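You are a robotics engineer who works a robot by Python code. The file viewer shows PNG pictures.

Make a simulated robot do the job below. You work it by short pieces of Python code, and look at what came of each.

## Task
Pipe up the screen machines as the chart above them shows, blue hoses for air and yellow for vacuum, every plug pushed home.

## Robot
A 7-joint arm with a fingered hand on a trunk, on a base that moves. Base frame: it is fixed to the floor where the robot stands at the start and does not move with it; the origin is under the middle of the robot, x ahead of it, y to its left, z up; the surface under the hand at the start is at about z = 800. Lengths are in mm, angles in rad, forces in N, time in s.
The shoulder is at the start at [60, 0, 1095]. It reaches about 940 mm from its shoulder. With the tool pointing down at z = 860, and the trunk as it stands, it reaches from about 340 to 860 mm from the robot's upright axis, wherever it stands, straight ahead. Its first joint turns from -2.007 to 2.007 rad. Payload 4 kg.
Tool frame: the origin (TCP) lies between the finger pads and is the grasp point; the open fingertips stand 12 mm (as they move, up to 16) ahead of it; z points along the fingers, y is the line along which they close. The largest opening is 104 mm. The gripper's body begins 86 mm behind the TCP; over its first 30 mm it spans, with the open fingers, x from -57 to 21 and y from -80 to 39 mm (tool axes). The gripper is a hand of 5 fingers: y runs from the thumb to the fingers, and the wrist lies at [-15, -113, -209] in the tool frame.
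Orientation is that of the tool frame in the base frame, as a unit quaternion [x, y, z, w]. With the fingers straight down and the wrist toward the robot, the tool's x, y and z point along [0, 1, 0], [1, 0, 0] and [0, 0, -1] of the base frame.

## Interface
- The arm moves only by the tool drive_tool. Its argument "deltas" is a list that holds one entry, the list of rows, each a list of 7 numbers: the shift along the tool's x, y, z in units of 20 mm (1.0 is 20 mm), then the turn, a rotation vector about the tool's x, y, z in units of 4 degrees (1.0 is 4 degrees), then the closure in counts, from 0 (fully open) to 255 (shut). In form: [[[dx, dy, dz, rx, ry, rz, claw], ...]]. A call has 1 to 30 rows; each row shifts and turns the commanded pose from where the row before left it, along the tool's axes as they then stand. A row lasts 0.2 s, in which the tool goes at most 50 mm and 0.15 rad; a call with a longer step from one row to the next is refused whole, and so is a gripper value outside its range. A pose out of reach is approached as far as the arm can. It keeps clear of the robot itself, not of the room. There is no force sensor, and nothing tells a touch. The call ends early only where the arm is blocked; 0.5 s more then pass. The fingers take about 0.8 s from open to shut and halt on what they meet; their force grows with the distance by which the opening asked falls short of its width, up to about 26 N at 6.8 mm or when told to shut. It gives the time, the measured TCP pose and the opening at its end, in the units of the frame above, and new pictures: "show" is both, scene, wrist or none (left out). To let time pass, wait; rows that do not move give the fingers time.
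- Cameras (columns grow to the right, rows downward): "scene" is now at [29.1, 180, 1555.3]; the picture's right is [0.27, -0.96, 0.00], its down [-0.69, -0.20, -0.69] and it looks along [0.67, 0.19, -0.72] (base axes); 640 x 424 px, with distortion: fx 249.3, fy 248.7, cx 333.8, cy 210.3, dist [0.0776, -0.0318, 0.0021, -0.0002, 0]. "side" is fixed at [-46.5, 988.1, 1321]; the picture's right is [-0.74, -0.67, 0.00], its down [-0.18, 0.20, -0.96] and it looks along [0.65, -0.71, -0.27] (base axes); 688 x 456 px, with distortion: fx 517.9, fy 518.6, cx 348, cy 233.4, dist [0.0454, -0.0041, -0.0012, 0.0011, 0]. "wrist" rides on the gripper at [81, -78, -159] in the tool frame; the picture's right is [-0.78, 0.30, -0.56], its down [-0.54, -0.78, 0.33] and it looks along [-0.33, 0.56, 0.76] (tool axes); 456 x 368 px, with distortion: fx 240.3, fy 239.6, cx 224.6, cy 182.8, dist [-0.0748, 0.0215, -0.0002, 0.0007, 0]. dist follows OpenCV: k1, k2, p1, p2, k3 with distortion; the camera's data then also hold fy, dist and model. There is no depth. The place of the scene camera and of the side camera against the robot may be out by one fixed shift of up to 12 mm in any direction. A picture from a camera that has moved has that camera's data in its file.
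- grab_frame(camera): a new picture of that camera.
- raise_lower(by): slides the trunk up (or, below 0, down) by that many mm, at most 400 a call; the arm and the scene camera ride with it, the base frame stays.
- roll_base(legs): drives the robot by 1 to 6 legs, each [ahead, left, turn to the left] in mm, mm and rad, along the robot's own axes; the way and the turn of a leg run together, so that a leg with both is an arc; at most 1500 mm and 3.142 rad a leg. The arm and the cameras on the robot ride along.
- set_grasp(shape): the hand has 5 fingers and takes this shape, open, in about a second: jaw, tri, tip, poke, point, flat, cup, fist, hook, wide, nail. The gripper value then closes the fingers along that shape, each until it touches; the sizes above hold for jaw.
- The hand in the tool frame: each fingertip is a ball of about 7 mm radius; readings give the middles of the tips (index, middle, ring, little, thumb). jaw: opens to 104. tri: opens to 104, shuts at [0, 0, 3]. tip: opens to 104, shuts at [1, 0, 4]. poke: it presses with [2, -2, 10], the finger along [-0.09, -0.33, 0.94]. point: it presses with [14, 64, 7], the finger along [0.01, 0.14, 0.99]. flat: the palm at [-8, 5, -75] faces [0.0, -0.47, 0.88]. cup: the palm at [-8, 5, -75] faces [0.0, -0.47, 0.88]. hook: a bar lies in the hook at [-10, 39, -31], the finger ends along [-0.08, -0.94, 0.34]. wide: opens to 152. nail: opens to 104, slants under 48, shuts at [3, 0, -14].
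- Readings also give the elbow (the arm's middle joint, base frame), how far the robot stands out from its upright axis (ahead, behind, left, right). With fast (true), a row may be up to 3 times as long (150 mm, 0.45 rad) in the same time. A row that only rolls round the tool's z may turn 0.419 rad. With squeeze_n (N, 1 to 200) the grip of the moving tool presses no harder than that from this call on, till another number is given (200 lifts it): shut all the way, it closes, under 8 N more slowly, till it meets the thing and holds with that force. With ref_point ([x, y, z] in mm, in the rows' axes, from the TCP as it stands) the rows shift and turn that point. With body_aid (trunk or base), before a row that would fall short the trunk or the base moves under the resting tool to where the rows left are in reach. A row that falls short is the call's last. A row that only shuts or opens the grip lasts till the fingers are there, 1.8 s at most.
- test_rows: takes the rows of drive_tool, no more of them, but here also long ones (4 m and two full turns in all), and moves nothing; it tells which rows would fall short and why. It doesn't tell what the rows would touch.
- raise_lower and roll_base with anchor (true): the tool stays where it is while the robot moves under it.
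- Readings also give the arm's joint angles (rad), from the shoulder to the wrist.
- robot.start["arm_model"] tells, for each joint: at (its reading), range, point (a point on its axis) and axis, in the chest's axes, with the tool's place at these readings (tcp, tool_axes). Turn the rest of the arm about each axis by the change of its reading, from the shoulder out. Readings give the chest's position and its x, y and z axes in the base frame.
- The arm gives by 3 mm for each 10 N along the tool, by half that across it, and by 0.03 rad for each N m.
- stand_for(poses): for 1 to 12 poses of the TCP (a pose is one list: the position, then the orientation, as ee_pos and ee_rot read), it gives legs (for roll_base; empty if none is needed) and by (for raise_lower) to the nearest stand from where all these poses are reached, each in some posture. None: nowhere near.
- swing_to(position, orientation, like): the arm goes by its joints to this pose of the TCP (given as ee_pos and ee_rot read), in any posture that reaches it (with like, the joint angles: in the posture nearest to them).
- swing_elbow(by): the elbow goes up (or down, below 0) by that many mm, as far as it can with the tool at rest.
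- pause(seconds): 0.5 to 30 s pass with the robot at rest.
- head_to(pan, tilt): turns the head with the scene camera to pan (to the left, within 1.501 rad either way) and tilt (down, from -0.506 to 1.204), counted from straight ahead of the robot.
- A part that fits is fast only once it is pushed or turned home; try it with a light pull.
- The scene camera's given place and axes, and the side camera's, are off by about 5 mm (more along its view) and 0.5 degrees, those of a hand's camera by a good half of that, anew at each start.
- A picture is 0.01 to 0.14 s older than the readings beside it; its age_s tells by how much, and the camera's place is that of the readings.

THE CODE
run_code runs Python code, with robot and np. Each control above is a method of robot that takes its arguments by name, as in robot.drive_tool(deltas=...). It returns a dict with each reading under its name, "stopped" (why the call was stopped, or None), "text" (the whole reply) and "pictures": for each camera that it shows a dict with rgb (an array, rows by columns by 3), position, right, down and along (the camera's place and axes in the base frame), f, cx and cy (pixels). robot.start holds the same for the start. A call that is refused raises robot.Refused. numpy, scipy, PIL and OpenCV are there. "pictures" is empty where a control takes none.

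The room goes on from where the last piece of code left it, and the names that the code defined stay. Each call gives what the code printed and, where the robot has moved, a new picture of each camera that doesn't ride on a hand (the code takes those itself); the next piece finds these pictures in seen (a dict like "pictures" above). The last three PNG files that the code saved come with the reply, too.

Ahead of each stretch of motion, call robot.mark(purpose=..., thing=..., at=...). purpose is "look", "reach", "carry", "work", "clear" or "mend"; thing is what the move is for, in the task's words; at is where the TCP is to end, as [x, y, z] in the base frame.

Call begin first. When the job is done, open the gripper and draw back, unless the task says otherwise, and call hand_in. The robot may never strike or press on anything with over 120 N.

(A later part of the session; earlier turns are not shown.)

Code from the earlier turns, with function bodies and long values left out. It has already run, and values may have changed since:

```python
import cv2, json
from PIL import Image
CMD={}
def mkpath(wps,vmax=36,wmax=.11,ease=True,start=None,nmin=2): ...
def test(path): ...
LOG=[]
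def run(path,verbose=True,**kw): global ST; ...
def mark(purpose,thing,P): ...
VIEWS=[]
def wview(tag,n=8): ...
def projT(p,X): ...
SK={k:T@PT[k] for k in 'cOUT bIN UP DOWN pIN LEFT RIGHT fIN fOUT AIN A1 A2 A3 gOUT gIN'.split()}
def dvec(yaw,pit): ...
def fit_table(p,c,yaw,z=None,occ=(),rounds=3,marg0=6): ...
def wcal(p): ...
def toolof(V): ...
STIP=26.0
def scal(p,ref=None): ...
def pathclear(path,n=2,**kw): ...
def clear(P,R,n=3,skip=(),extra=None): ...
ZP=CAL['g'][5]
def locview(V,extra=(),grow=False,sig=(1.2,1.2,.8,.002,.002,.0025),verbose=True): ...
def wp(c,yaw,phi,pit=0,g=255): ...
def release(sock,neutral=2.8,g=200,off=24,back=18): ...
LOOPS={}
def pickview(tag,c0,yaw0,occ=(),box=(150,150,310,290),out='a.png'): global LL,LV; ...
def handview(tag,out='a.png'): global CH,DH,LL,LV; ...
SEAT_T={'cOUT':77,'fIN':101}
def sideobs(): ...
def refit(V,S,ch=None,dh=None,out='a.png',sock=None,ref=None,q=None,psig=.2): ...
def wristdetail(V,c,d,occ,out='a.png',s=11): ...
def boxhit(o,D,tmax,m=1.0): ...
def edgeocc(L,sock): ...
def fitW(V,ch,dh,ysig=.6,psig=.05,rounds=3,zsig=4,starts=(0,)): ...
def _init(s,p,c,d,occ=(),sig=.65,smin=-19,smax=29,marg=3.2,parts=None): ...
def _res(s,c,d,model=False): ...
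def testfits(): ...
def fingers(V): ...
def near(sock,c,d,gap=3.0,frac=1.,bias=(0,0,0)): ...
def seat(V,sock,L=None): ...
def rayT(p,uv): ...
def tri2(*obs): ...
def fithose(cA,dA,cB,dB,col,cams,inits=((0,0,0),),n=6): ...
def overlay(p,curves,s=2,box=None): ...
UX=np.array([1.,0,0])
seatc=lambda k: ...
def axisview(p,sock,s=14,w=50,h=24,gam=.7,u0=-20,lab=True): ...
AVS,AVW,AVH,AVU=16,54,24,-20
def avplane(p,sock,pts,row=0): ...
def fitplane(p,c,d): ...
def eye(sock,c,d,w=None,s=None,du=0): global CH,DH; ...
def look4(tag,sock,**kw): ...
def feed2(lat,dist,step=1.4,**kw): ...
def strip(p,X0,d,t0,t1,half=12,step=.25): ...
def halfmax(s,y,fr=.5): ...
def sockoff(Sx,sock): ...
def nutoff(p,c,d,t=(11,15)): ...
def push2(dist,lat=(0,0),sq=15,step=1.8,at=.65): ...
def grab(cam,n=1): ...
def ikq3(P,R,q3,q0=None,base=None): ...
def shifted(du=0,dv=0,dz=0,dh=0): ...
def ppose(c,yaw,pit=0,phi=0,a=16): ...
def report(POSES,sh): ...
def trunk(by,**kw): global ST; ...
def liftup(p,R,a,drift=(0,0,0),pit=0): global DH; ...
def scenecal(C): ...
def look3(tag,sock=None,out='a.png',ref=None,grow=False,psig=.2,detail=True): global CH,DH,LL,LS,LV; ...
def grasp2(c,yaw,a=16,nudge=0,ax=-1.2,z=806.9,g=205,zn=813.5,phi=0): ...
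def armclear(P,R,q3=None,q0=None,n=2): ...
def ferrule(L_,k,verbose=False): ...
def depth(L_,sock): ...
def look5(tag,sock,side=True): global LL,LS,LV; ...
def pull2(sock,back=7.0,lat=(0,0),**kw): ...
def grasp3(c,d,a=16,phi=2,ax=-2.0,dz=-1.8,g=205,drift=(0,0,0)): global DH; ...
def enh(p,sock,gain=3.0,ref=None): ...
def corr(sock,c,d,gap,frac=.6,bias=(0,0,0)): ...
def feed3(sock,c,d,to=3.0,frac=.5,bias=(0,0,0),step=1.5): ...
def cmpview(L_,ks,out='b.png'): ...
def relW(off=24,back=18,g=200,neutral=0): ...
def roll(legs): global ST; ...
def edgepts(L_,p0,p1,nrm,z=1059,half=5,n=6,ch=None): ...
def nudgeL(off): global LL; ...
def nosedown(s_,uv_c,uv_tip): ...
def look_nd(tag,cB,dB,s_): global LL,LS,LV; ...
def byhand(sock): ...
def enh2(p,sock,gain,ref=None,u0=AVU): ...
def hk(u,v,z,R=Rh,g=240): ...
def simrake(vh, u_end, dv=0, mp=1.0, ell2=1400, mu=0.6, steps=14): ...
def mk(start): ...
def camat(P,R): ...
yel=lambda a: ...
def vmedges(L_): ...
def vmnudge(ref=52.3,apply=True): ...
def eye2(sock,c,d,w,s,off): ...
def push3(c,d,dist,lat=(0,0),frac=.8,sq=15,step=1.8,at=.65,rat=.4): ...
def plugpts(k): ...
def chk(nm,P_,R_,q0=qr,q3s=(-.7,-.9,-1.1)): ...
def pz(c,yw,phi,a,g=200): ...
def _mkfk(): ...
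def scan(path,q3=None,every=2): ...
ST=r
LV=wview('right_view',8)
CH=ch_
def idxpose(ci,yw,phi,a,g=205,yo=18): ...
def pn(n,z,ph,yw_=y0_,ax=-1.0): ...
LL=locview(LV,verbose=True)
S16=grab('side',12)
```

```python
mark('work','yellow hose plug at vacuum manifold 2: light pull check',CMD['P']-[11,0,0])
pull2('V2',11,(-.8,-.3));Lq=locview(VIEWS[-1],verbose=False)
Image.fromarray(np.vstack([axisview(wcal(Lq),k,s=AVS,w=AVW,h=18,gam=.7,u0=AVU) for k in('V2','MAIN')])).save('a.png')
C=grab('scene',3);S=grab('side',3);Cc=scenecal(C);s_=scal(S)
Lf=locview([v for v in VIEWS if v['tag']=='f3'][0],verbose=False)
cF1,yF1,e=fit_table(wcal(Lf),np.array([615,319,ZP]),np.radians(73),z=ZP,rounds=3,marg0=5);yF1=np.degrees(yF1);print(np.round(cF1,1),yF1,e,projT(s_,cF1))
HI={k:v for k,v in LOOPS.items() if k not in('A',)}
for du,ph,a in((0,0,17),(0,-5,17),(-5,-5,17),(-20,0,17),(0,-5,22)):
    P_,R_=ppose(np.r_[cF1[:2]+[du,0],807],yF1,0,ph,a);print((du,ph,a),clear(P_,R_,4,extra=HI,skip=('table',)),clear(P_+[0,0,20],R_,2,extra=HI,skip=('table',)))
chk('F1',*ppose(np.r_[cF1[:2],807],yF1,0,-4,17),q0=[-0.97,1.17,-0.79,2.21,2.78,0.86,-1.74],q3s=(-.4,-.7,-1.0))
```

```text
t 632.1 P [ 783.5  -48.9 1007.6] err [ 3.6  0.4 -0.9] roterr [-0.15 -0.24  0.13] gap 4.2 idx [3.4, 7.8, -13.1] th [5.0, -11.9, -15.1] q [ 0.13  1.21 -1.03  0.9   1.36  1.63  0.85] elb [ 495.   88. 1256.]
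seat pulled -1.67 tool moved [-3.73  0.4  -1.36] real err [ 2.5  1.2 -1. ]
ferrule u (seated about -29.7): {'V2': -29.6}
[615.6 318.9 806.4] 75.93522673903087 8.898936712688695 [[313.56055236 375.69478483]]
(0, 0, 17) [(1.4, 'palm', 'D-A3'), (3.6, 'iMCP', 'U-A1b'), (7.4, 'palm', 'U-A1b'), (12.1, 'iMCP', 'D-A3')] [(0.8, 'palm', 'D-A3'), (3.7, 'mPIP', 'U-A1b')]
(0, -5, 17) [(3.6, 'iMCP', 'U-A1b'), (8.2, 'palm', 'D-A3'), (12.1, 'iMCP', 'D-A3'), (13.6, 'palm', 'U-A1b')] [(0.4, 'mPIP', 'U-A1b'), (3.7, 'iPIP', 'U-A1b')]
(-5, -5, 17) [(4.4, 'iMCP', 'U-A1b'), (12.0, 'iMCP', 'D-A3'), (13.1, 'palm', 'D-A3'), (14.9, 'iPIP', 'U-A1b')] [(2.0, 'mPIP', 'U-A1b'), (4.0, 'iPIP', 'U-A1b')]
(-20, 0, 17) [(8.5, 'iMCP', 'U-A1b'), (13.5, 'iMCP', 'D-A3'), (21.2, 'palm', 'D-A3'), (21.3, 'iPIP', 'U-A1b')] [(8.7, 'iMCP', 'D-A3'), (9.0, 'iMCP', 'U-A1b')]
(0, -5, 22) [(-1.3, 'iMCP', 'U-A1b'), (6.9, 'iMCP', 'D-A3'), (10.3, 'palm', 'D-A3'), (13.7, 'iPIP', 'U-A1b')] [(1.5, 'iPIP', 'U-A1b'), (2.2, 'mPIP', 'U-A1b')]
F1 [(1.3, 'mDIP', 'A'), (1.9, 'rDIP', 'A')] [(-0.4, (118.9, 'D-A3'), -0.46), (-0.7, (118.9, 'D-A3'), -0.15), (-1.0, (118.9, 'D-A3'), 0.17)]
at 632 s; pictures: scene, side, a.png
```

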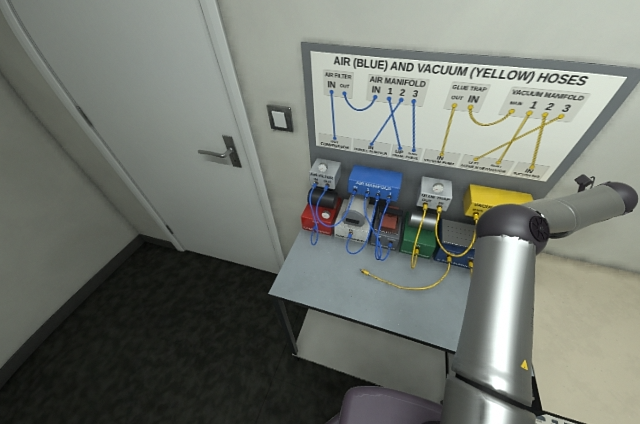

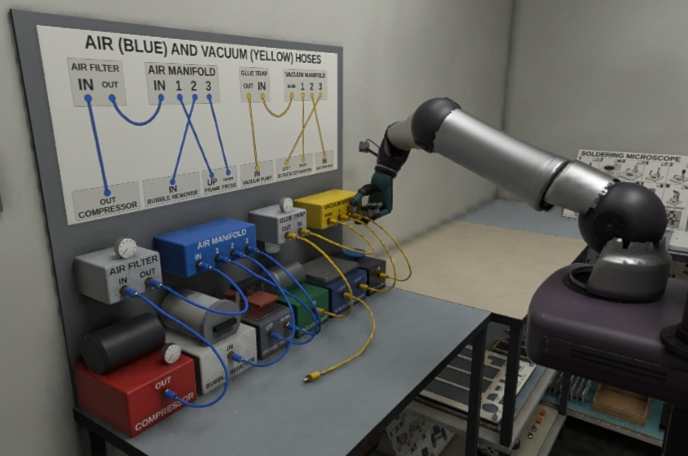

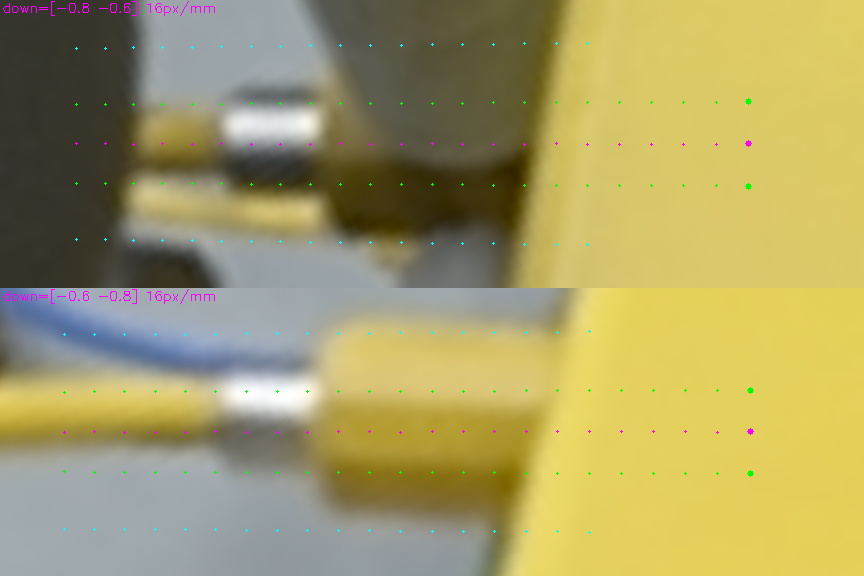

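```python
SEAT_T['V2']=ST['time'];LOOPS['pl_V2']=plugpts('V2')
Ub=LOOPS['U-A1b'][0];tt=np.linspace(0,6,40);LOOPS['U-A1b']=(np.c_[[np.interp(tt,np.arange(7),Ub[:,i]) for i in range(3)]].T,2.5)
XC=fithose(seatc('sIN'),UX,seatc('V2'),UX,'y',[s_],inits=((0,0,-20),));print(np.round(XC[::6]));LOOPS['C']=(XC,2.5)
LOOPS['A']=(fithose(seatc('LEFT'),UX,cF1,dvec(np.radians(74),0),'y',[s_,Cc]),2.5)
HI={k:v for k,v in LOOPS.items() if k not in('A',)}
res_=[]
for yw_ in(66,70,74,78):
    for ph in(0,-3,-6):
        for a in(13,16,18):
            P_,R_=ppose(np.r_[cF1[:2]+[-3,1],807]-dvec(np.radians(yw_),0)*1.6,yw_,0,ph,a)
            m=[clear(P_+[0,0,z],R_,1,extra=HI,skip=('table',))[0] for z in(0,7,14)];res_.append((min(m)[0],yw_,ph,a,min(m)[1:]))
for r_ in sorted(res_,reverse=True)[:12]: print(r_)
print([r_ for r_ in res_ if r_[1]==74])
```

```text
[[ 707. -110.  850.]
 [ 675. -106.  852.]
 [ 650.  -96.  861.]
 [ 633.  -84.  878.]
 [ 626.  -72.  900.]
 [ 630.  -62.  925.]
 [ 645.  -57.  951.]
 [ 669.  -55.  975.]
 [ 700.  -55.  996.]
 [ 736.  -57. 1011.]]
(5.6, 78, -3, 13, ('iMCP', 'U-A1b'))
(5.0, 78, -6, 13, ('mPIP', 'U-A1b'))
(5.0, 74, -6, 13, ('iPIP', 'U-A1b'))
(4.6, 78, -6, 16, ('iMCP', 'U-A1b'))
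(4.3, 74, -3, 13, ('iMCP', 'U-A1b'))
(3.8, 74, -6, 16, ('iMCP', 'U-A1b'))
(3.4, 70, -6, 13, ('iPIP', 'U-A1b'))
(3.2, 70, -3, 13, ('iMCP', 'U-A1b'))
(2.7, 78, -6, 18, ('iMCP', 'U-A1b'))
(2.6, 78, -3, 16, ('iMCP', 'U-A1b'))
(2.4, 74, 0, 13, ('iMCP', 'U-A1b'))
(2.4, 70, -6, 16, ('iPIP', 'U-A1b'))
[(2.4, 74, 0, 13, ('iMCP', 'U-A1b')), (-0.7, 74, 0, 16, ('iMCP', 'U-A1b')), (-2.6, 74, 0, 18, ('iMCP', 'U-A1b')), (4.3, 74, -3, 13, ('iMCP', 'U-A1b')), (1.5, 74, -3, 16, ('iMCP', 'U-A1b')), (-0.3, 74, -3, 18, ('iMCP', 'U-A1b')), (5.0, 74, -6, 13, ('iPIP', 'U-A1b')), (3.8, 74, -6, 16, ('iMCP', 'U-A1b')), (2.2, 74, -6, 18, ('iMCP', 'U-A1b'))]
at 632 s; pictures: none, as the robot has not moved
```

```python
W=relW(neutral=2.8);W[1]=(W[1][0]+[0,0,10],W[1][1],200)
Hv=pz((600,324,827),76,-6,15,205)
wpsA=W+[pz((630,-82,1048),12,48,14),pz((548,25,995),40,24,16),pz((542,200,895),68,2,16,205),pz((566,312,843),76,-6,15,205),Hv]
path=mkpath(wpsA,vmax=38,wmax=.125,start=(CMD['P']+[2.8,0,0],CMD['R'],200))
t=test(path);pc_=pathclear(path[2:],4,extra=LOOPS);print(len(path),pc_,t[:100])
if t.startswith('every') and pc_[0][0]>4:
    mark('clear','let go of the plug in vacuum manifold 2',CMD['P']+[-20,-25,15])
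    release('V2',neutral=2.8)
    mark('reach','free plug of the yellow hose from screen separator LEFT',ppose(np.r_[cF1[:2],807],76)[0])
    path=mkpath(wpsA,vmax=38,wmax=.125);run(path)
    c,yw=pickview('f1',cF1,74)
    Image.fromarray(cv2.resize(LV['rgb'],None,fx=2,fy=2,interpolation=cv2.INTER_CUBIC)).save('b.png')
```

```text
22 [(9.3, 'mPIP', 'U-A1b', 19), (16.4, 'mPIP', 'U-A1b', 18), (27.7, 'iPIP', 'U-A1b', 17), (29.2, 'iTip', 'C', 0)] every row is in reach
fingertips at the last pose, as now bent (base frame): [[563.0, 398.0, 825.0],
t 638.5 P [602.6 323.9 809.5] err [-0.1 -1.  -3. ] roterr [-0.37  0.14  0.11] gap 22.0 idx [1.8, 18.1, -14.3] th [2.6, -18.2, -15.2] q [-1.42  1.44 -1.02  2.08  2.69  0.59 -1.03] elb [ 217.  468. 1181.]
loc f1 specks 29 matched 28 shift [ 0.37  0.18 -0.74] [-0.03 -0.01 -0.07] rms px 0.12
   offset [-0.12 -0.15 -0.97]
plug [615.4 317.4 806.4] yaw 74.4 rms 3.5
at 639 s; pictures: scene, side, a.png, b.png
```

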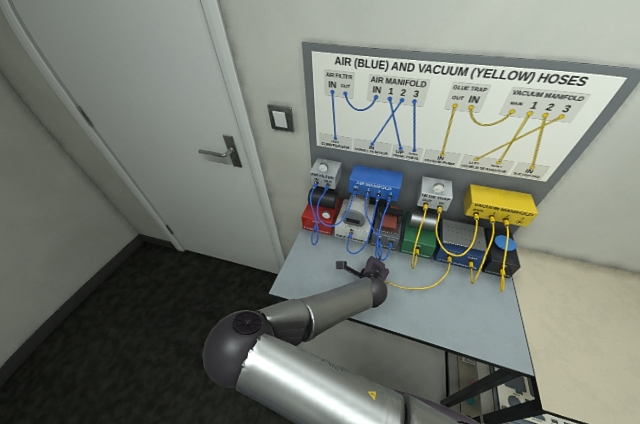

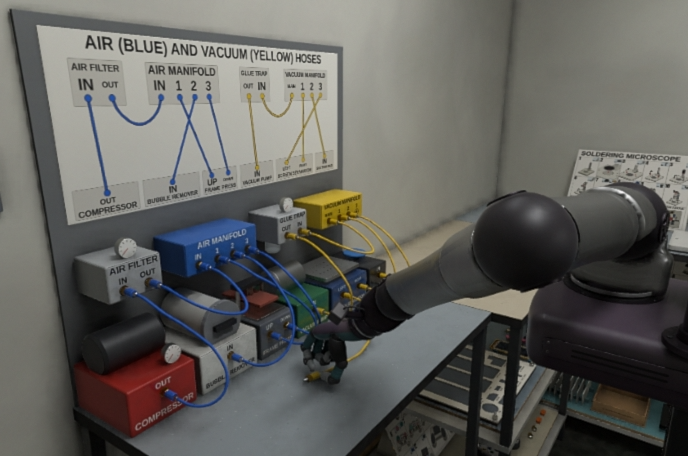

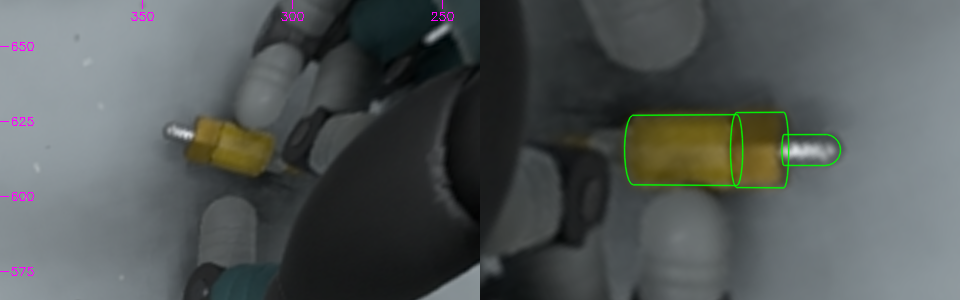

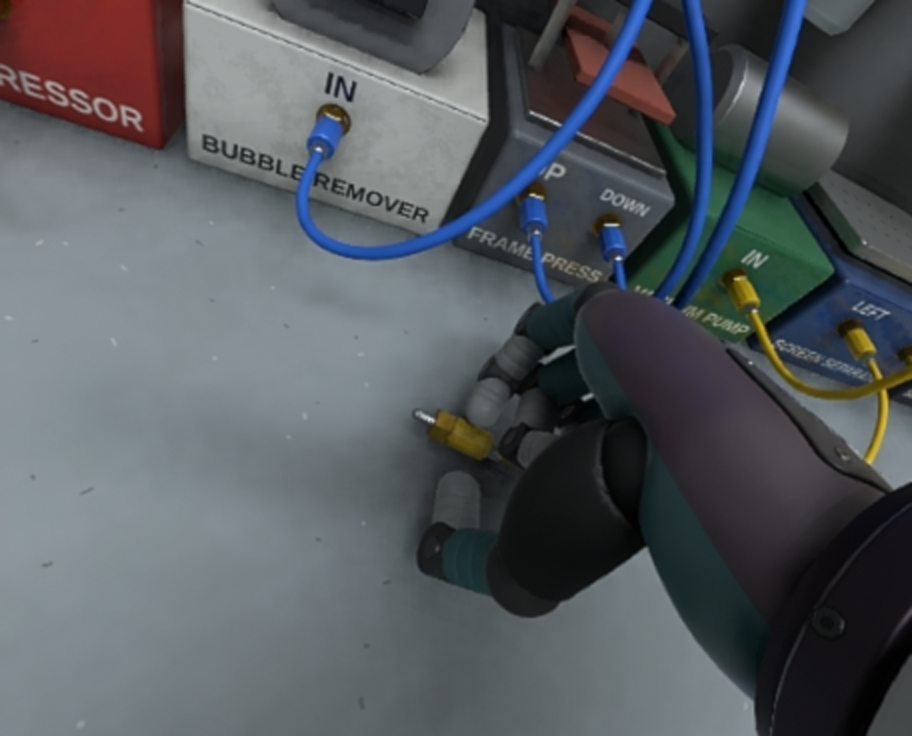

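```python
Sc=grab('scene',3);Sd=grab('side',3);Wv=wview('cur',3)
Image.fromarray(Sc['rgb']).resize((1280,848),Image.BICUBIC).save('a.png')
Image.fromarray(Sd['rgb']).resize((1376,912),Image.BICUBIC).save('b.png')
Image.fromarray(Wv['rgb']).resize((912,736),Image.BICUBIC).save('c.png')
print(CMD['P'],CMD['g'],ST['fingertips'])
```

```text
[602.63939051 324.94672405 812.46633799] 205.0 [[1.8, 18.1, -14.3], [-7.9, -3.6, -46.9], [-24.8, -7.0, -54.0], [-37.2, -8.1, -62.3], [2.6, -18.2, -15.2]]
at 639 s; pictures: a.png, b.png, c.png
```

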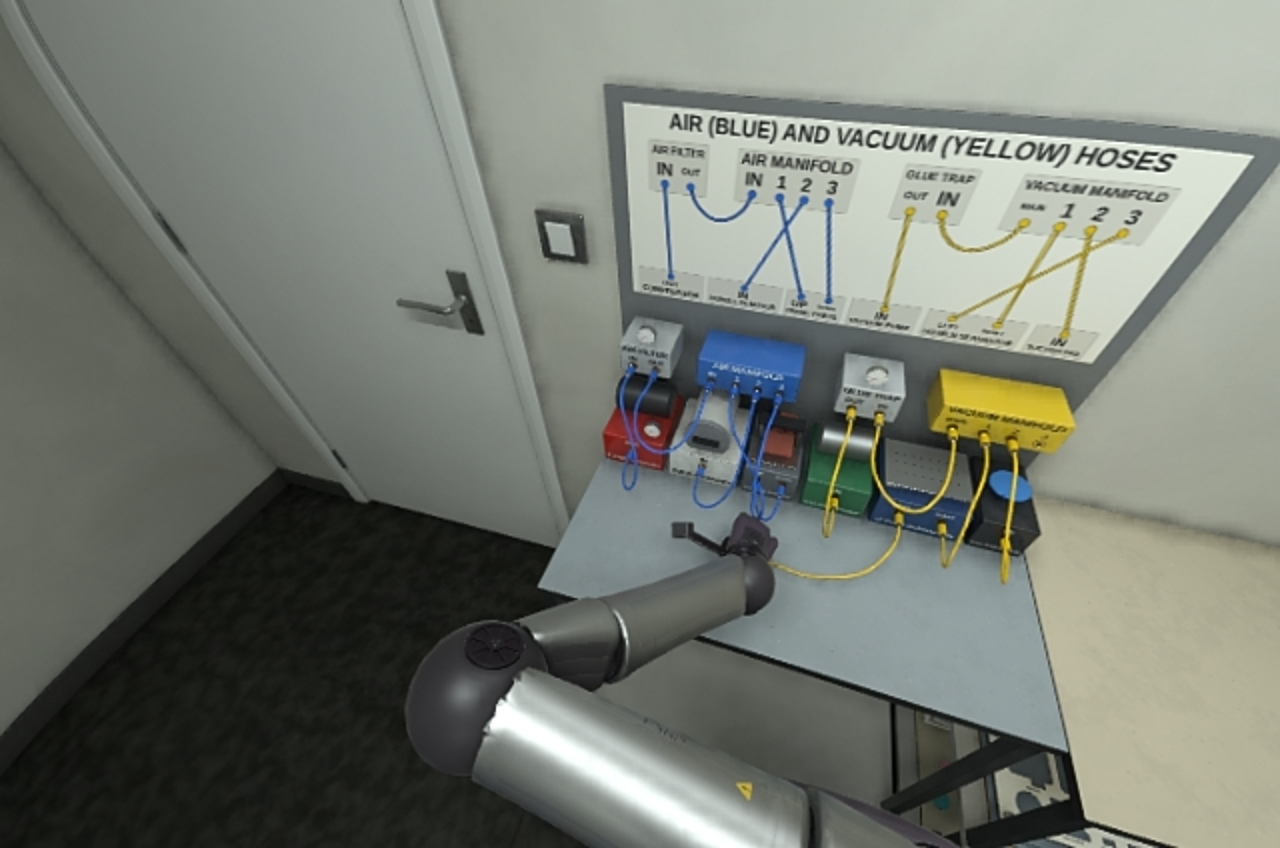

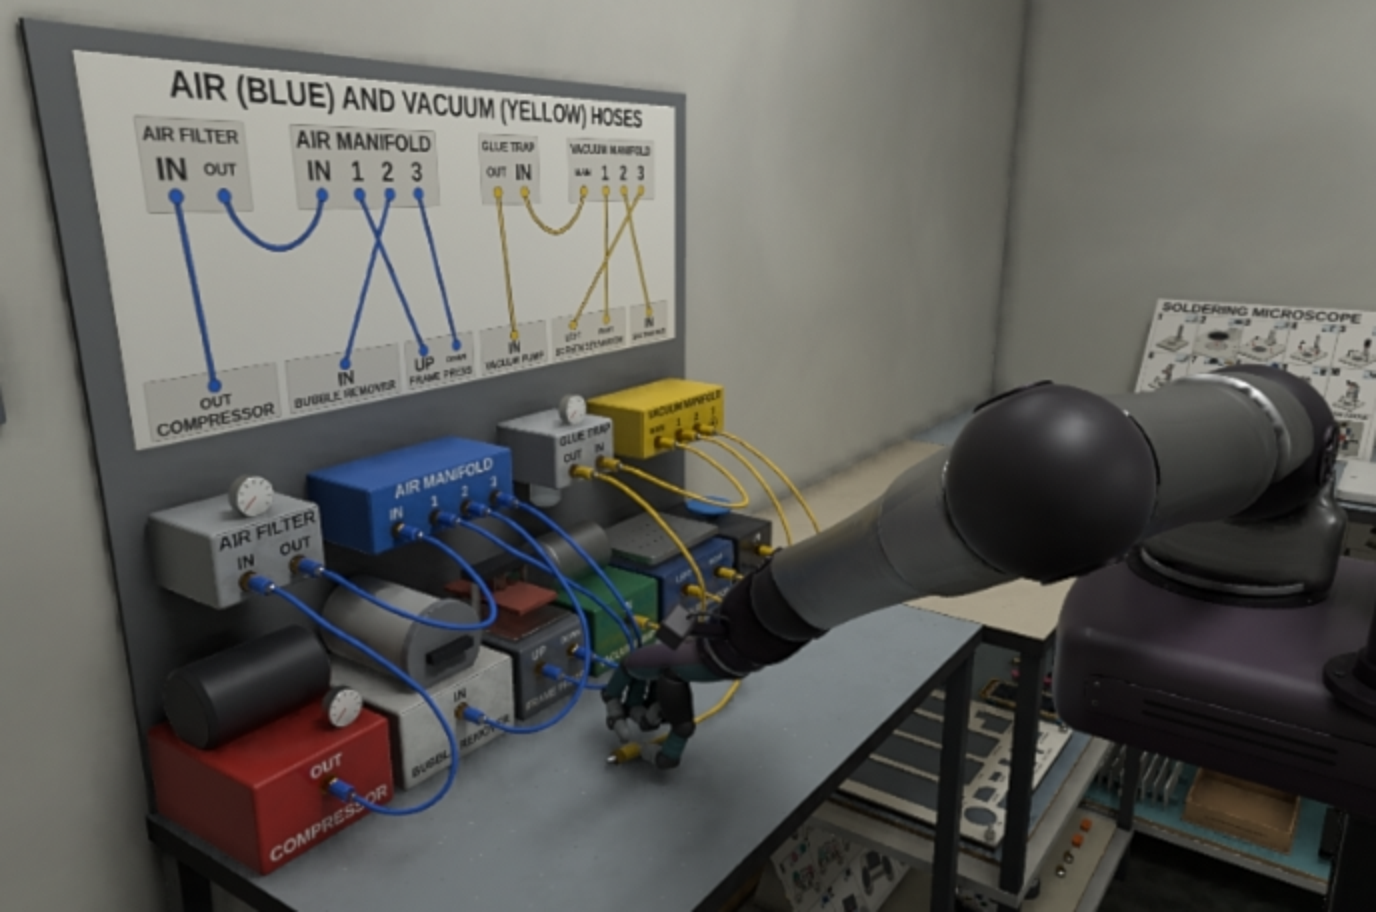

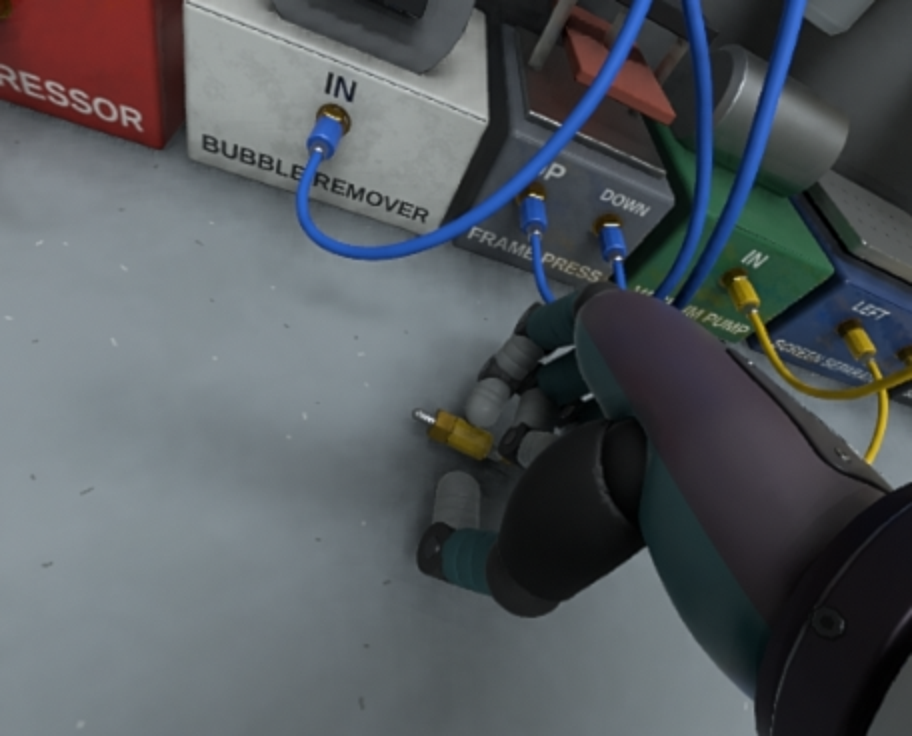

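```python
print(np.round(toolof(LL)[0],1))
cg=c+np.array([-2.6,.7,0])
mark('reach','yellow hose plug (separator LEFT hose)',cg)
p,R=grasp2(cg,75.3,a=15,nudge=0,ax=-1.6,z=807,phi=-4,zn=814)
print(ST['finger_gap'],np.round(ST['fingertips'][0],1),np.round(ST['fingertips'][4],1))
Wv=wview('gF1',2)
Image.fromarray(cv2.resize((255*(Wv['rgbf'][160:280,170:290]/255)**.75).astype(np.uint8),(720,720),interpolation=cv2.INTER_CUBIC)).save('a.png')
```

```text
[602.5 325.4 809.6]
[(1.8, 'iMCP', 'U-A1b', 8), (2.2, 'iMCP', 'U-A1b', 7)]
t 641.8 P [614.6 316.7 794.8] err [ 0.  -0.9  2.4] roterr [ 0.06 -0.14  0.17] gap 6.7 idx [3.6, 8.7, -14.3] th [4.1, -13.0, -14.4] q [-1.35  1.47 -1.    2.03  2.67  0.61 -1.02] elb [ 243.  467. 1168.]
6.7 [  3.6   8.7 -14.3] [  4.1 -13.  -14.4]
at 642 s; pictures: scene, side, a.png
```

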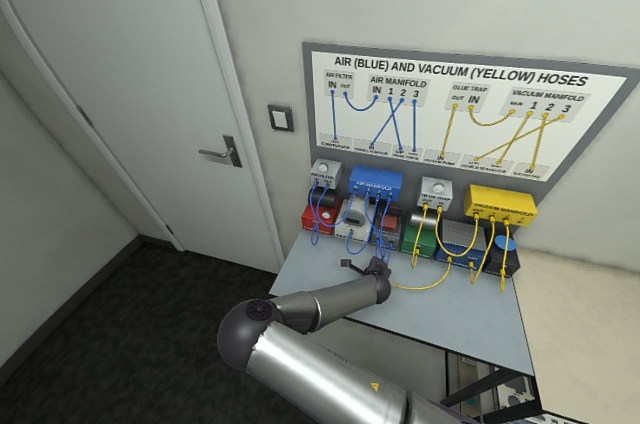

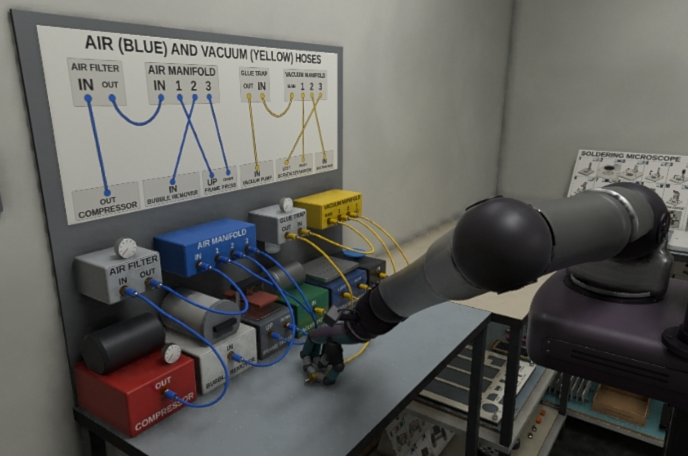

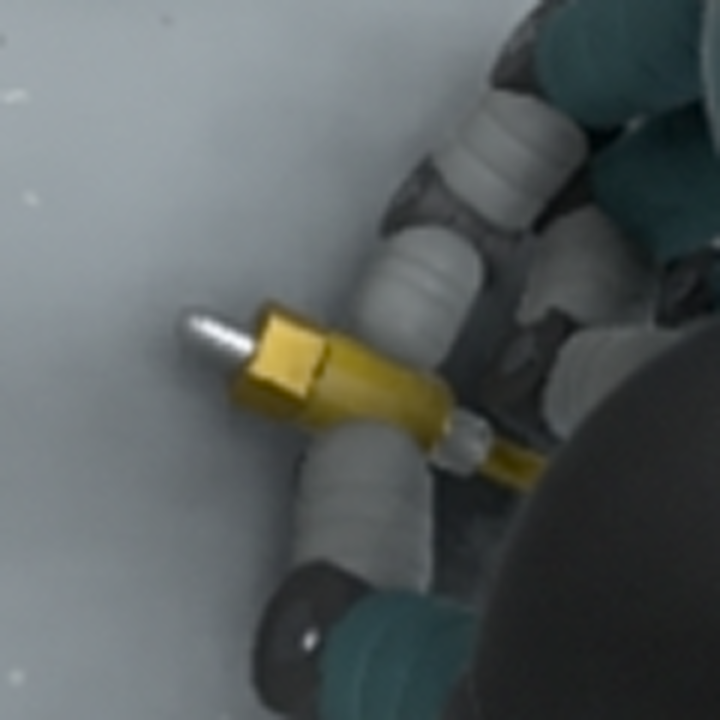

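```python
print([ (round(t),l['finger_gap']) for t,s,l in LOG[-60:] if s[2]==255][-40:])
mark('carry','yellow hose plug to vacuum manifold 3',SK['V3']-[STIP,0,0])
dr=np.array([-32,2,0])
print(pathclear([(p+[0,0,z]+dr*z/29,R,255) for z in (5,13,21,29)],3,skip=('table',),extra={k:v for k,v in LOOPS.items() if k!='A'}))
liftup(p,R,15,drift=dr)
c,d=handview('hF1')
```

```text
[(495, 5.0), (498, 5.0), (499, 5.0), (501, 5.1), (503, 4.2), (504, 4.2), (513, 7.0), (514, 7.8), (519, 4.5), (520, 4.5), (535, 4.5), (538, 4.9), (541, 4.4), (542, 4.3), (552, 7.2), (554, 6.1), (559, 5.2), (565, 4.9), (575, 3.8), (576, 3.8), (578, 3.3), (581, 2.8), (584, 3.2), (585, 3.2), (597, 8.6), (598, 7.4), (604, 5.9), (605, 5.9), (607, 5.9), (608, 5.4), (610, 5.4), (618, 8.7), (620, 7.2), (625, 5.0), (626, 5.0), (628, 5.3), (630, 5.0), (631, 5.0), (632, 4.2), (642, 6.7)]
[(4.6, 'iMCP', 'U-A1b', 0), (9.4, 'iMCP', 'U-A1b', 1), (15.1, 'iMCP', 'D-A3', 2)]
t 643.2 P [582.2 319.6 822.3] err [-0.4  0.   0.9] roterr [ 0.05 -0.14  0.26] gap 4.9 idx [4.5, 9.0, -13.2] th [2.1, -13.3, -14.5] q [-1.45  1.38 -1.03  2.15  2.64  0.61 -1.02] elb [ 210.  470. 1197.]
inhand [  1.8  -2.  -10.3] [ 0.963 -0.069  0.262] [6.3] mid [  3.3  -2.2 -13.8] apart 22.5
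at 643 s; pictures: scene, side, a.png
```

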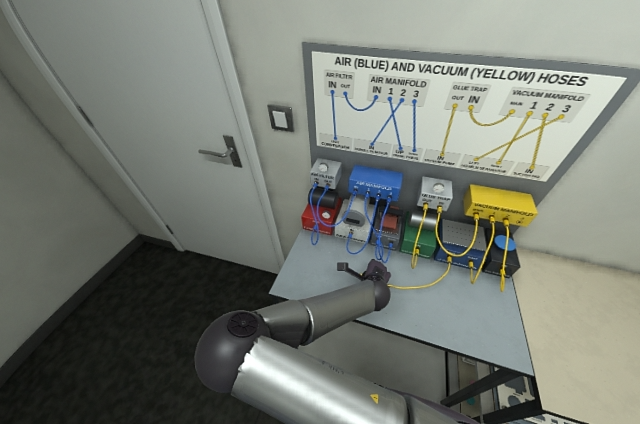

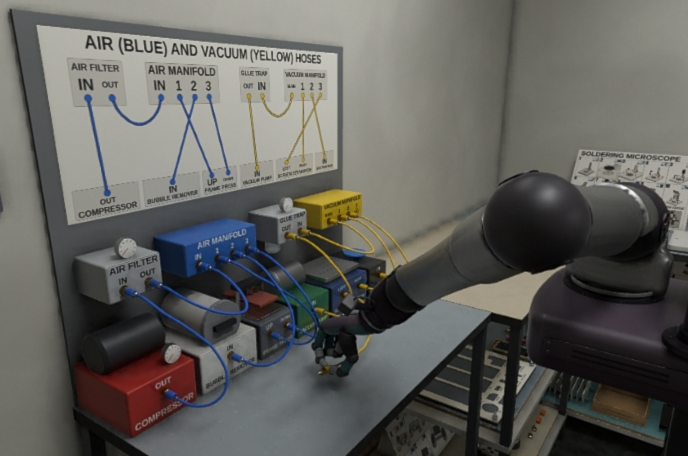

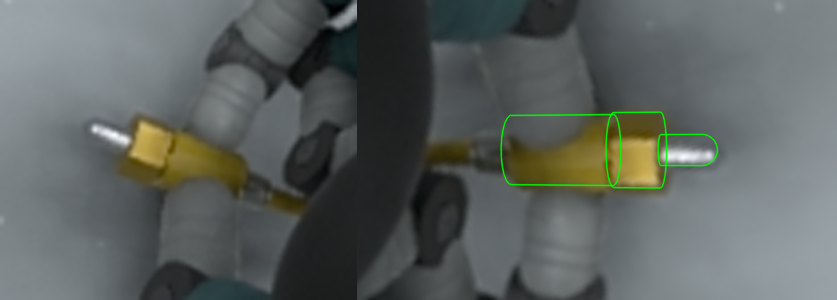

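```python
LOOPS.pop('A',None)
DH=np.array([.972,-.04,.23]);DH/=np.linalg.norm(DH)
Sr=grab('side',10)
W=[wp((545,270,868),76,0),wp((535,150,930),68,14),wp((550,-5,1000),45,36),wp((630,-96,1032),18,54),wp((712,-98,1019),3,61),wp(SK['V3']-[STIP+14,0,0],0,62)]
path=mkpath(W)
print(len(path),test(path))
print(pathclear(path,8,extra=LOOPS))
for i,(P_,R_,g) in enumerate(path):
    cc=P_+R_@CH;d_=R_@DH
    tipd=min((round(float(np.linalg.norm(pts-(cc+d_*STIP),axis=1).min()-r),0),k) for k,(pts,r) in LOOPS.items())
    print(i,np.round(cc),round(np.linalg.norm(cc-d_*18-np.array([708,53,850]))),clear(P_,R_,1,extra=LOOPS),tipd)
print({k:(np.round(v[0][np.argmin(v[0][:,0])]),v[1]) for k,v in LOOPS.items()})
```

```text
22 every row is in reach
fingertips at the last pose, as now bent (base frame): [[767.0, -7.0, 1007.0], [749.0, -39.0, 1037.0], [732.0, -42.0, 1041.0], [719.0, -46.0, 1043.0], [764.0, 1.0, 1028.0]]
[(20.8, 'iPIP', 'U-A1b', 0), (23.4, 'iPIP', 'D-A3', 1), (24.2, 'thTip', 'pl_V2', 21), (29.0, 'thTip', 'pl_V2', 20), (34.2, 'iPIP', 'g-p', 4), (34.8, 'thTip', 'C', 19), (39.2, 'iPIP', 'D-A3', 2), (43.2, 'iTip', 'C', 18)]
0 [573. 312. 838.] 279 [(20.8, 'iPIP', 'U-A1b')] (74.0, 'b-A2')
1 [559. 297. 850.] 273 [(23.4, 'iPIP', 'D-A3')] (82.0, 'U-A1b')
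2 [545. 270. 868.] 261 [(39.2, 'iPIP', 'D-A3')] (80.0, 'D-A3')
3 [540. 239. 886.] 244 [(43.7, 'mPIP', 'g-p')] (81.0, 'D-A3')
4 [537. 207. 902.] 230 [(34.2, 'iPIP', 'g-p')] (89.0, 'g-p')
5 [535. 175. 918.] 219 [(44.9, 'iPIP', 'g-p')] (77.0, 'g-p')
6 [535. 143. 933.] 211 [(53.2, 'iMCP', 'g-M')] (78.0, 'g-p')
7 [537. 110. 949.] 209 [(50.0, 'iMCP', 'g-M')] (93.0, 'g-p')
8 [539.  78. 964.] 212 [(56.5, 'iPIP', 'g-M')] (86.0, 'g-M')
9 [542.  46. 979.] 219 [(55.3, 'iPIP', 'B3')] (81.0, 'g-M')
10 [546.  16. 991.] 229 [(58.0, 'iPIP', 'B2')] (87.0, 'g-M')
11 [ 551.   -8. 1001.] 239 [(60.4, 'iPIP', 'B2')] (80.0, 'B3')
12 [ 559.  -32. 1010.] 248 [(68.6, 'iDIP', 'B2')] (79.0, 'B3')
13 [ 572.  -55. 1018.] 255 [(72.1, 'iDIP', 'C')] (74.0, 'B2')
14 [ 589.  -75. 1026.] 260 [(73.2, 'iDIP', 'C')] (74.0, 'B2')
15 [ 608.  -90. 1030.] 261 [(74.1, 'iDIP', 'C')] (68.0, 'C')
16 [ 629.  -96. 1032.] 257 [(68.6, 'iTip', 'C')] (61.0, 'C')
17 [ 656.  -97. 1029.] 246 [(55.6, 'iTip', 'C')] (49.0, 'C')
18 [ 689.  -98. 1022.] 233 [(43.2, 'iTip', 'C')] (40.0, 'C')
19 [ 724.  -98. 1018.] 226 [(34.8, 'thTip', 'C')] (37.0, 'pl_V2')
20 [ 747.  -96. 1016.] 224 [(29.0, 'thTip', 'pl_V2')] (32.0, 'pl_V2')
21 [ 759.  -95. 1015.] 224 [(24.2, 'thTip', 'pl_V2')] (31.0, 'pl_V2')
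{'c-f': (array([619., 523., 907.]), 2.5), 'f-A': (array([646., 479., 988.]), 2.5), 'U-A1': (array([666., 298., 884.]), 2.5), 'b-A2': (array([629., 362., 897.]), 2.5), 'U-A1b': (array([632., 285., 902.]), 2.5), 'D-A3': (array([629., 282., 900.]), 2.5), 'g-p': (array([622., 185., 915.]), 2.5), 'g-M': (array([639.,  90., 983.]), 2.5), 'pl_MAIN': (array([ 767.,   25., 1015.]), 7.0), 'pl_gIN': (array([ 767.,  133., 1015.]), 7.0), 'pl_gOUT': (array([ 767.,  177., 1015.]), 7.0), 'pl_pIN': (array([708., 161., 850.]), 7.0), 'pl_LEFT': (array([708.,  53., 850.]), 7.0), 'pl_RIGHT': (array([708., -15., 850.]), 7.0), 'pl_sIN': (array([ 707., -110.,  850.]), 7.0), 'pl_V1': (array([ 767.,  -19., 1015.]), 7.0), 'B': (array([623.,   9., 897.]), 2.5), 'B2': (array([622., -32., 915.]), 2.5), 'B3': (array([642.,   3., 955.]), 2.5), 'pl_V2': (array([ 767.,  -57., 1015.]), 7.0), 'C': (array([626., -70., 904.]), 2.5)}
at 643 s; pictures: scene, side
```

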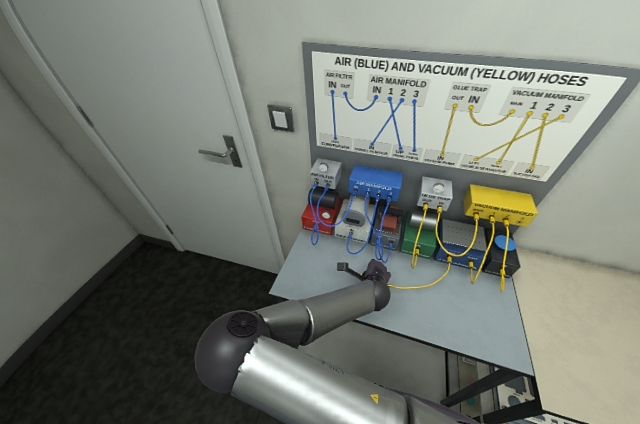

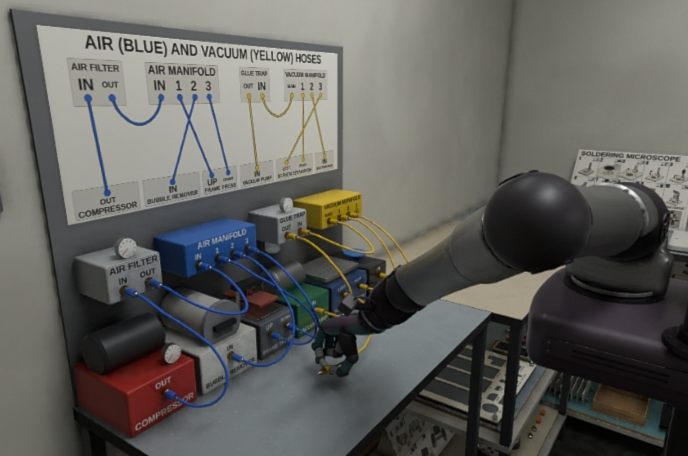

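```python
W=[wp((545,270,868),76,0),wp((535,150,930),68,14),wp((550,-5,1000),45,36),wp((630,-92,1028),18,54),wp((705,-97,1019),4,61)]
path=mkpath(W)
run(path,squeeze_n=12)
Sc=grab('scene',4);Sd=grab('side',4);Wv=wview('cur',3)
Image.fromarray(Sc['rgb'][160:330,380:600]).resize((1100,850),Image.BICUBIC).save('a.png')
Image.fromarray(Sd['rgb'][170:370,260:500]).resize((1200,1000),Image.BICUBIC).save('b.png')
Image.fromarray(Wv['rgb']).resize((912,736),Image.BICUBIC).save('c.png')
```

```text
t 647.8 P [ 704.7  -90.2 1010.3] err [-0.3 -1.4 -1.9] roterr [ 0.33  0.1  -0.16] gap 4.6 idx [3.6, 8.2, -12.9] th [1.7, -12.4, -16.9] q [ 0.13  1.17 -1.13  1.11  1.33  1.71  0.62] elb [ 492.   91. 1272.]
at 648 s; pictures: scene, side, a.png, b.png, c.png
```

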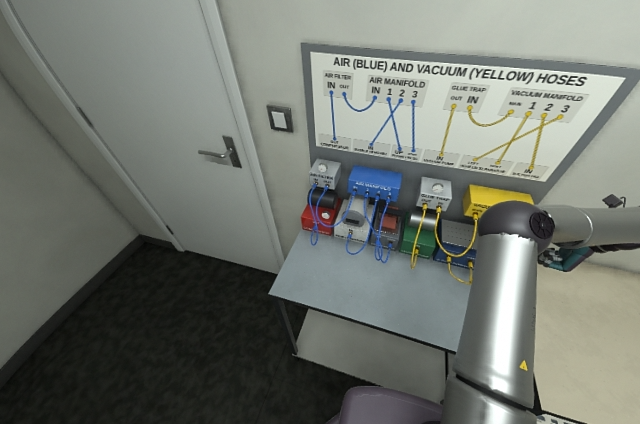

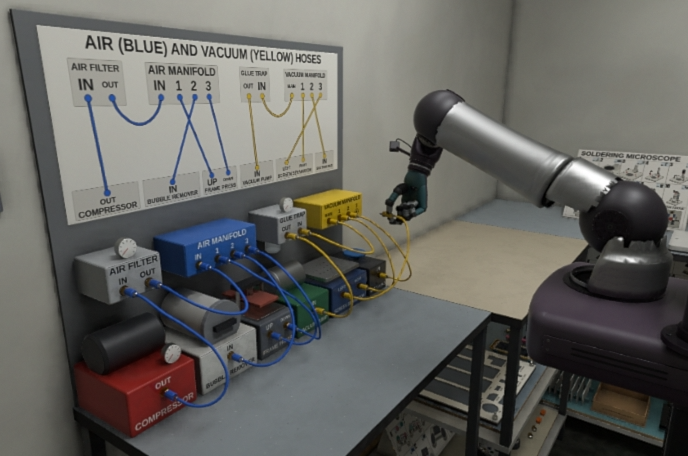

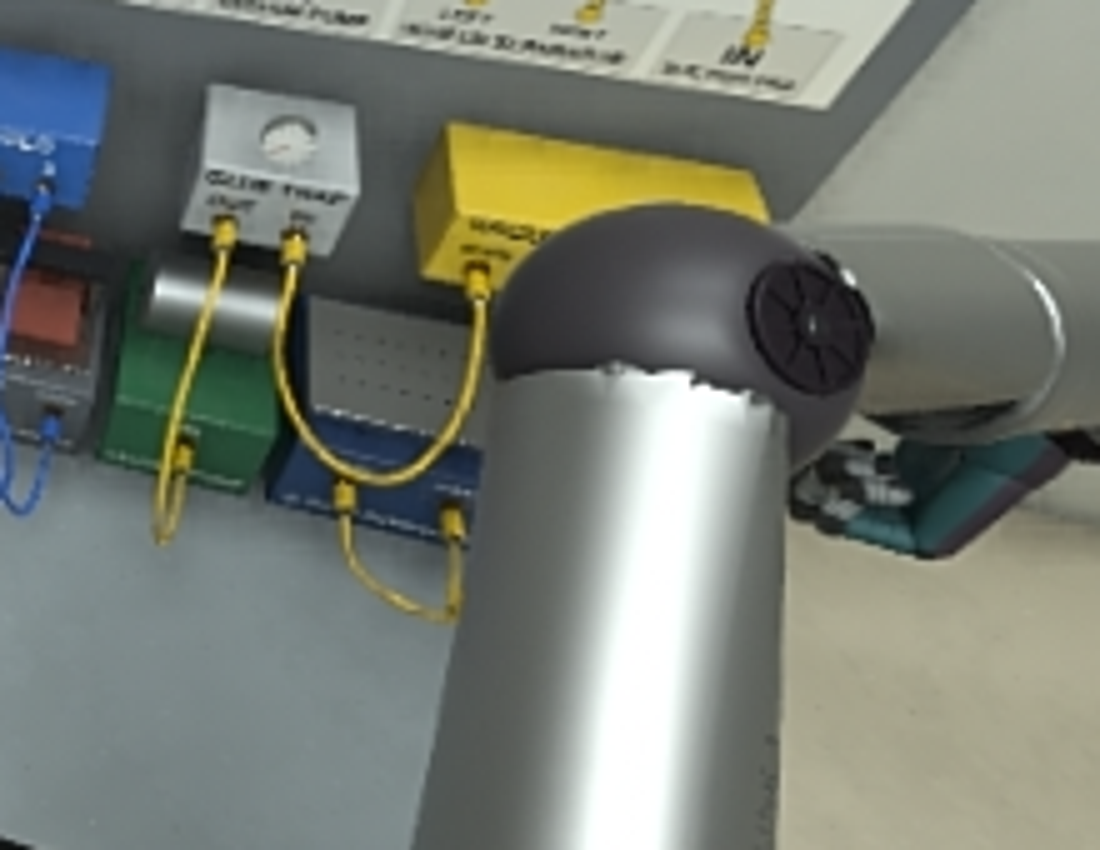

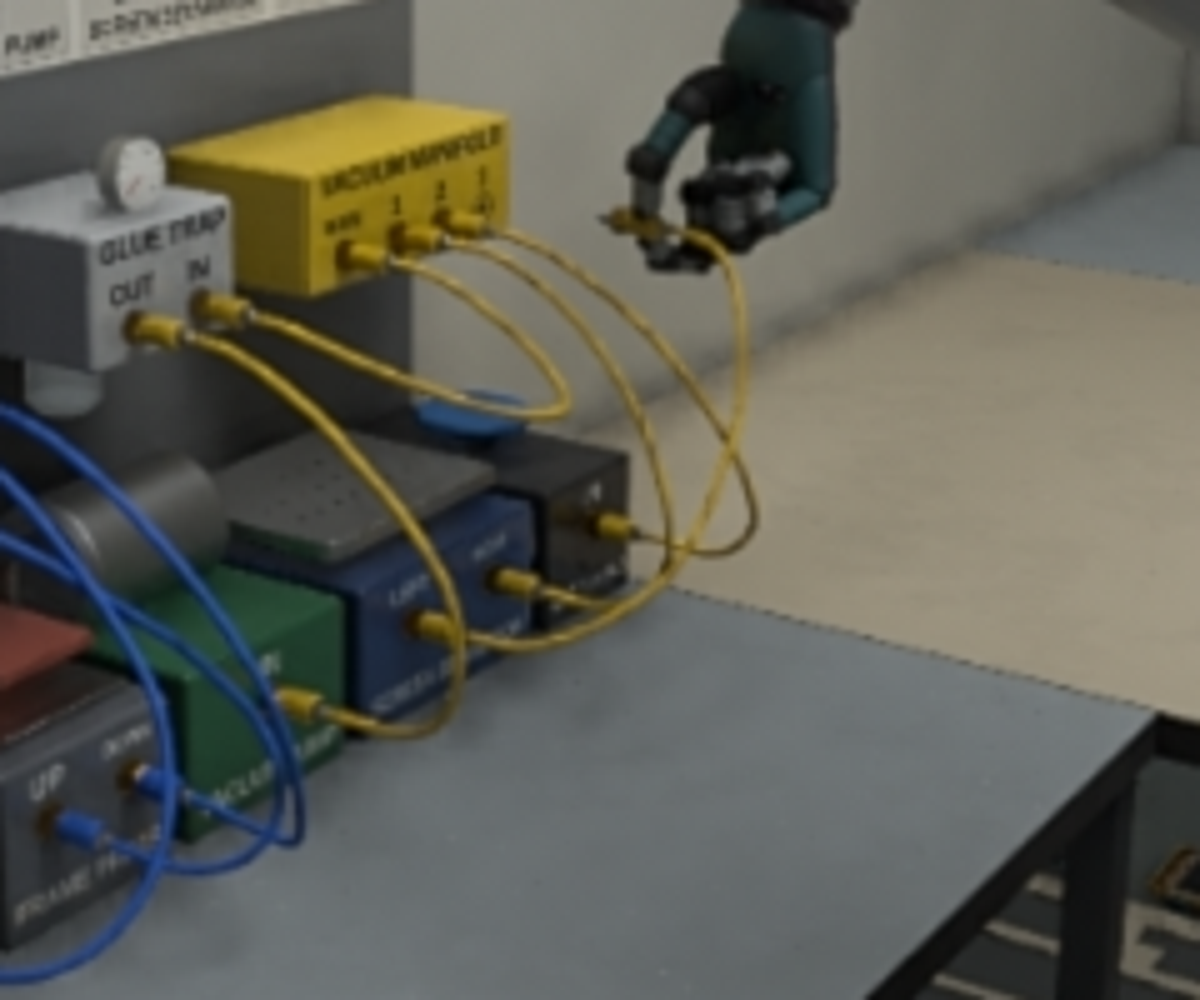

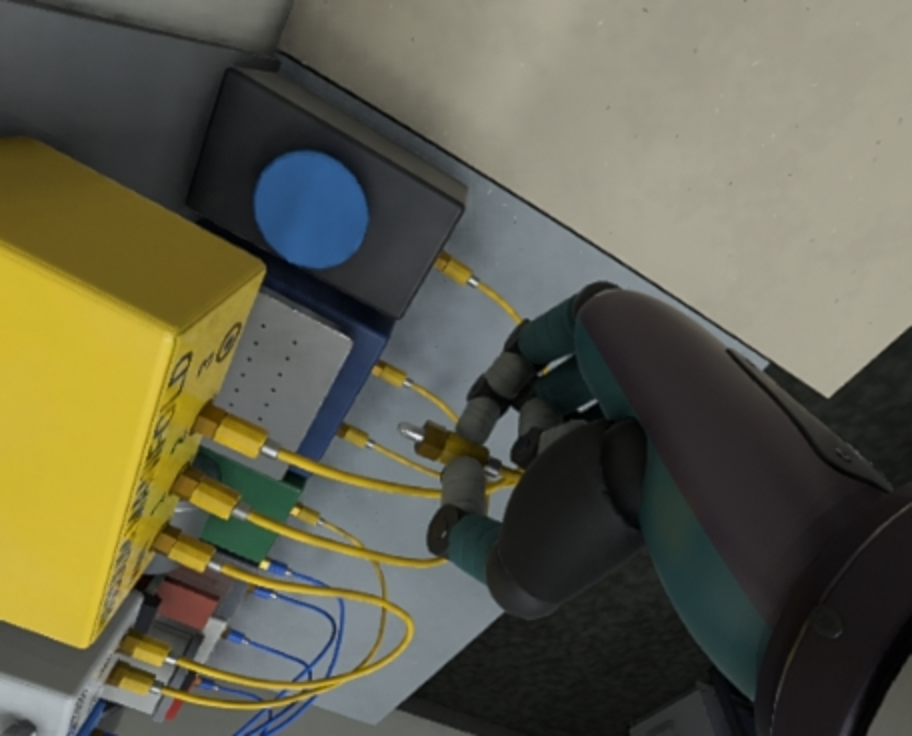

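```python
c,d=look3('V3a','V3',out='a.png',ref=Sr,grow=True)
print(np.round(c,1),np.round(d,3),np.round(CH,1),np.round(DH,3))
print(np.round(toolof(LL)[0]-CMD['P'],1))
vmnudge(apply=False)
Image.fromarray(np.vstack([axisview(wcal(LL),k,s=AVS,w=AVW,h=18,gam=.7,u0=AVU) for k in('V3','V2','V1')])).save('b.png')
```

```text
loc V3a specks 5 matched 1 shift [-0.2   0.38  0.05] [ 0.01  0.01 -0.  ] rms px 0.03
   offset [-1.26  0.36  0.1 ]
wrist inhand [  1.9  -2.  -10.3] [0.97  0.072 0.231] tip [-68.6  -2.    0.8] yaw,pit [ 0.9 -5.8]
both inhand [  1.9  -2.2 -10.3] [0.993 0.026 0.118] tip [-68.5  -4.    3.5] yaw,pit [-3.7 -0.3]
sd [0.2  0.19 0.19 0.01 0.01] [10.6, 3.2] tips apart 21.1 mid [  2.6  -2.1 -14.9]
[ 704.5  -97.1 1018.8] [ 0.998 -0.065 -0.006] [  1.9  -2.2 -10.3] [0.993 0.026 0.118]
[-0.7 -0.1 -0.3]
edge 53.9 nudge [-0.   -0.22 -0.55]
at 648 s; pictures: a.png, b.png
```

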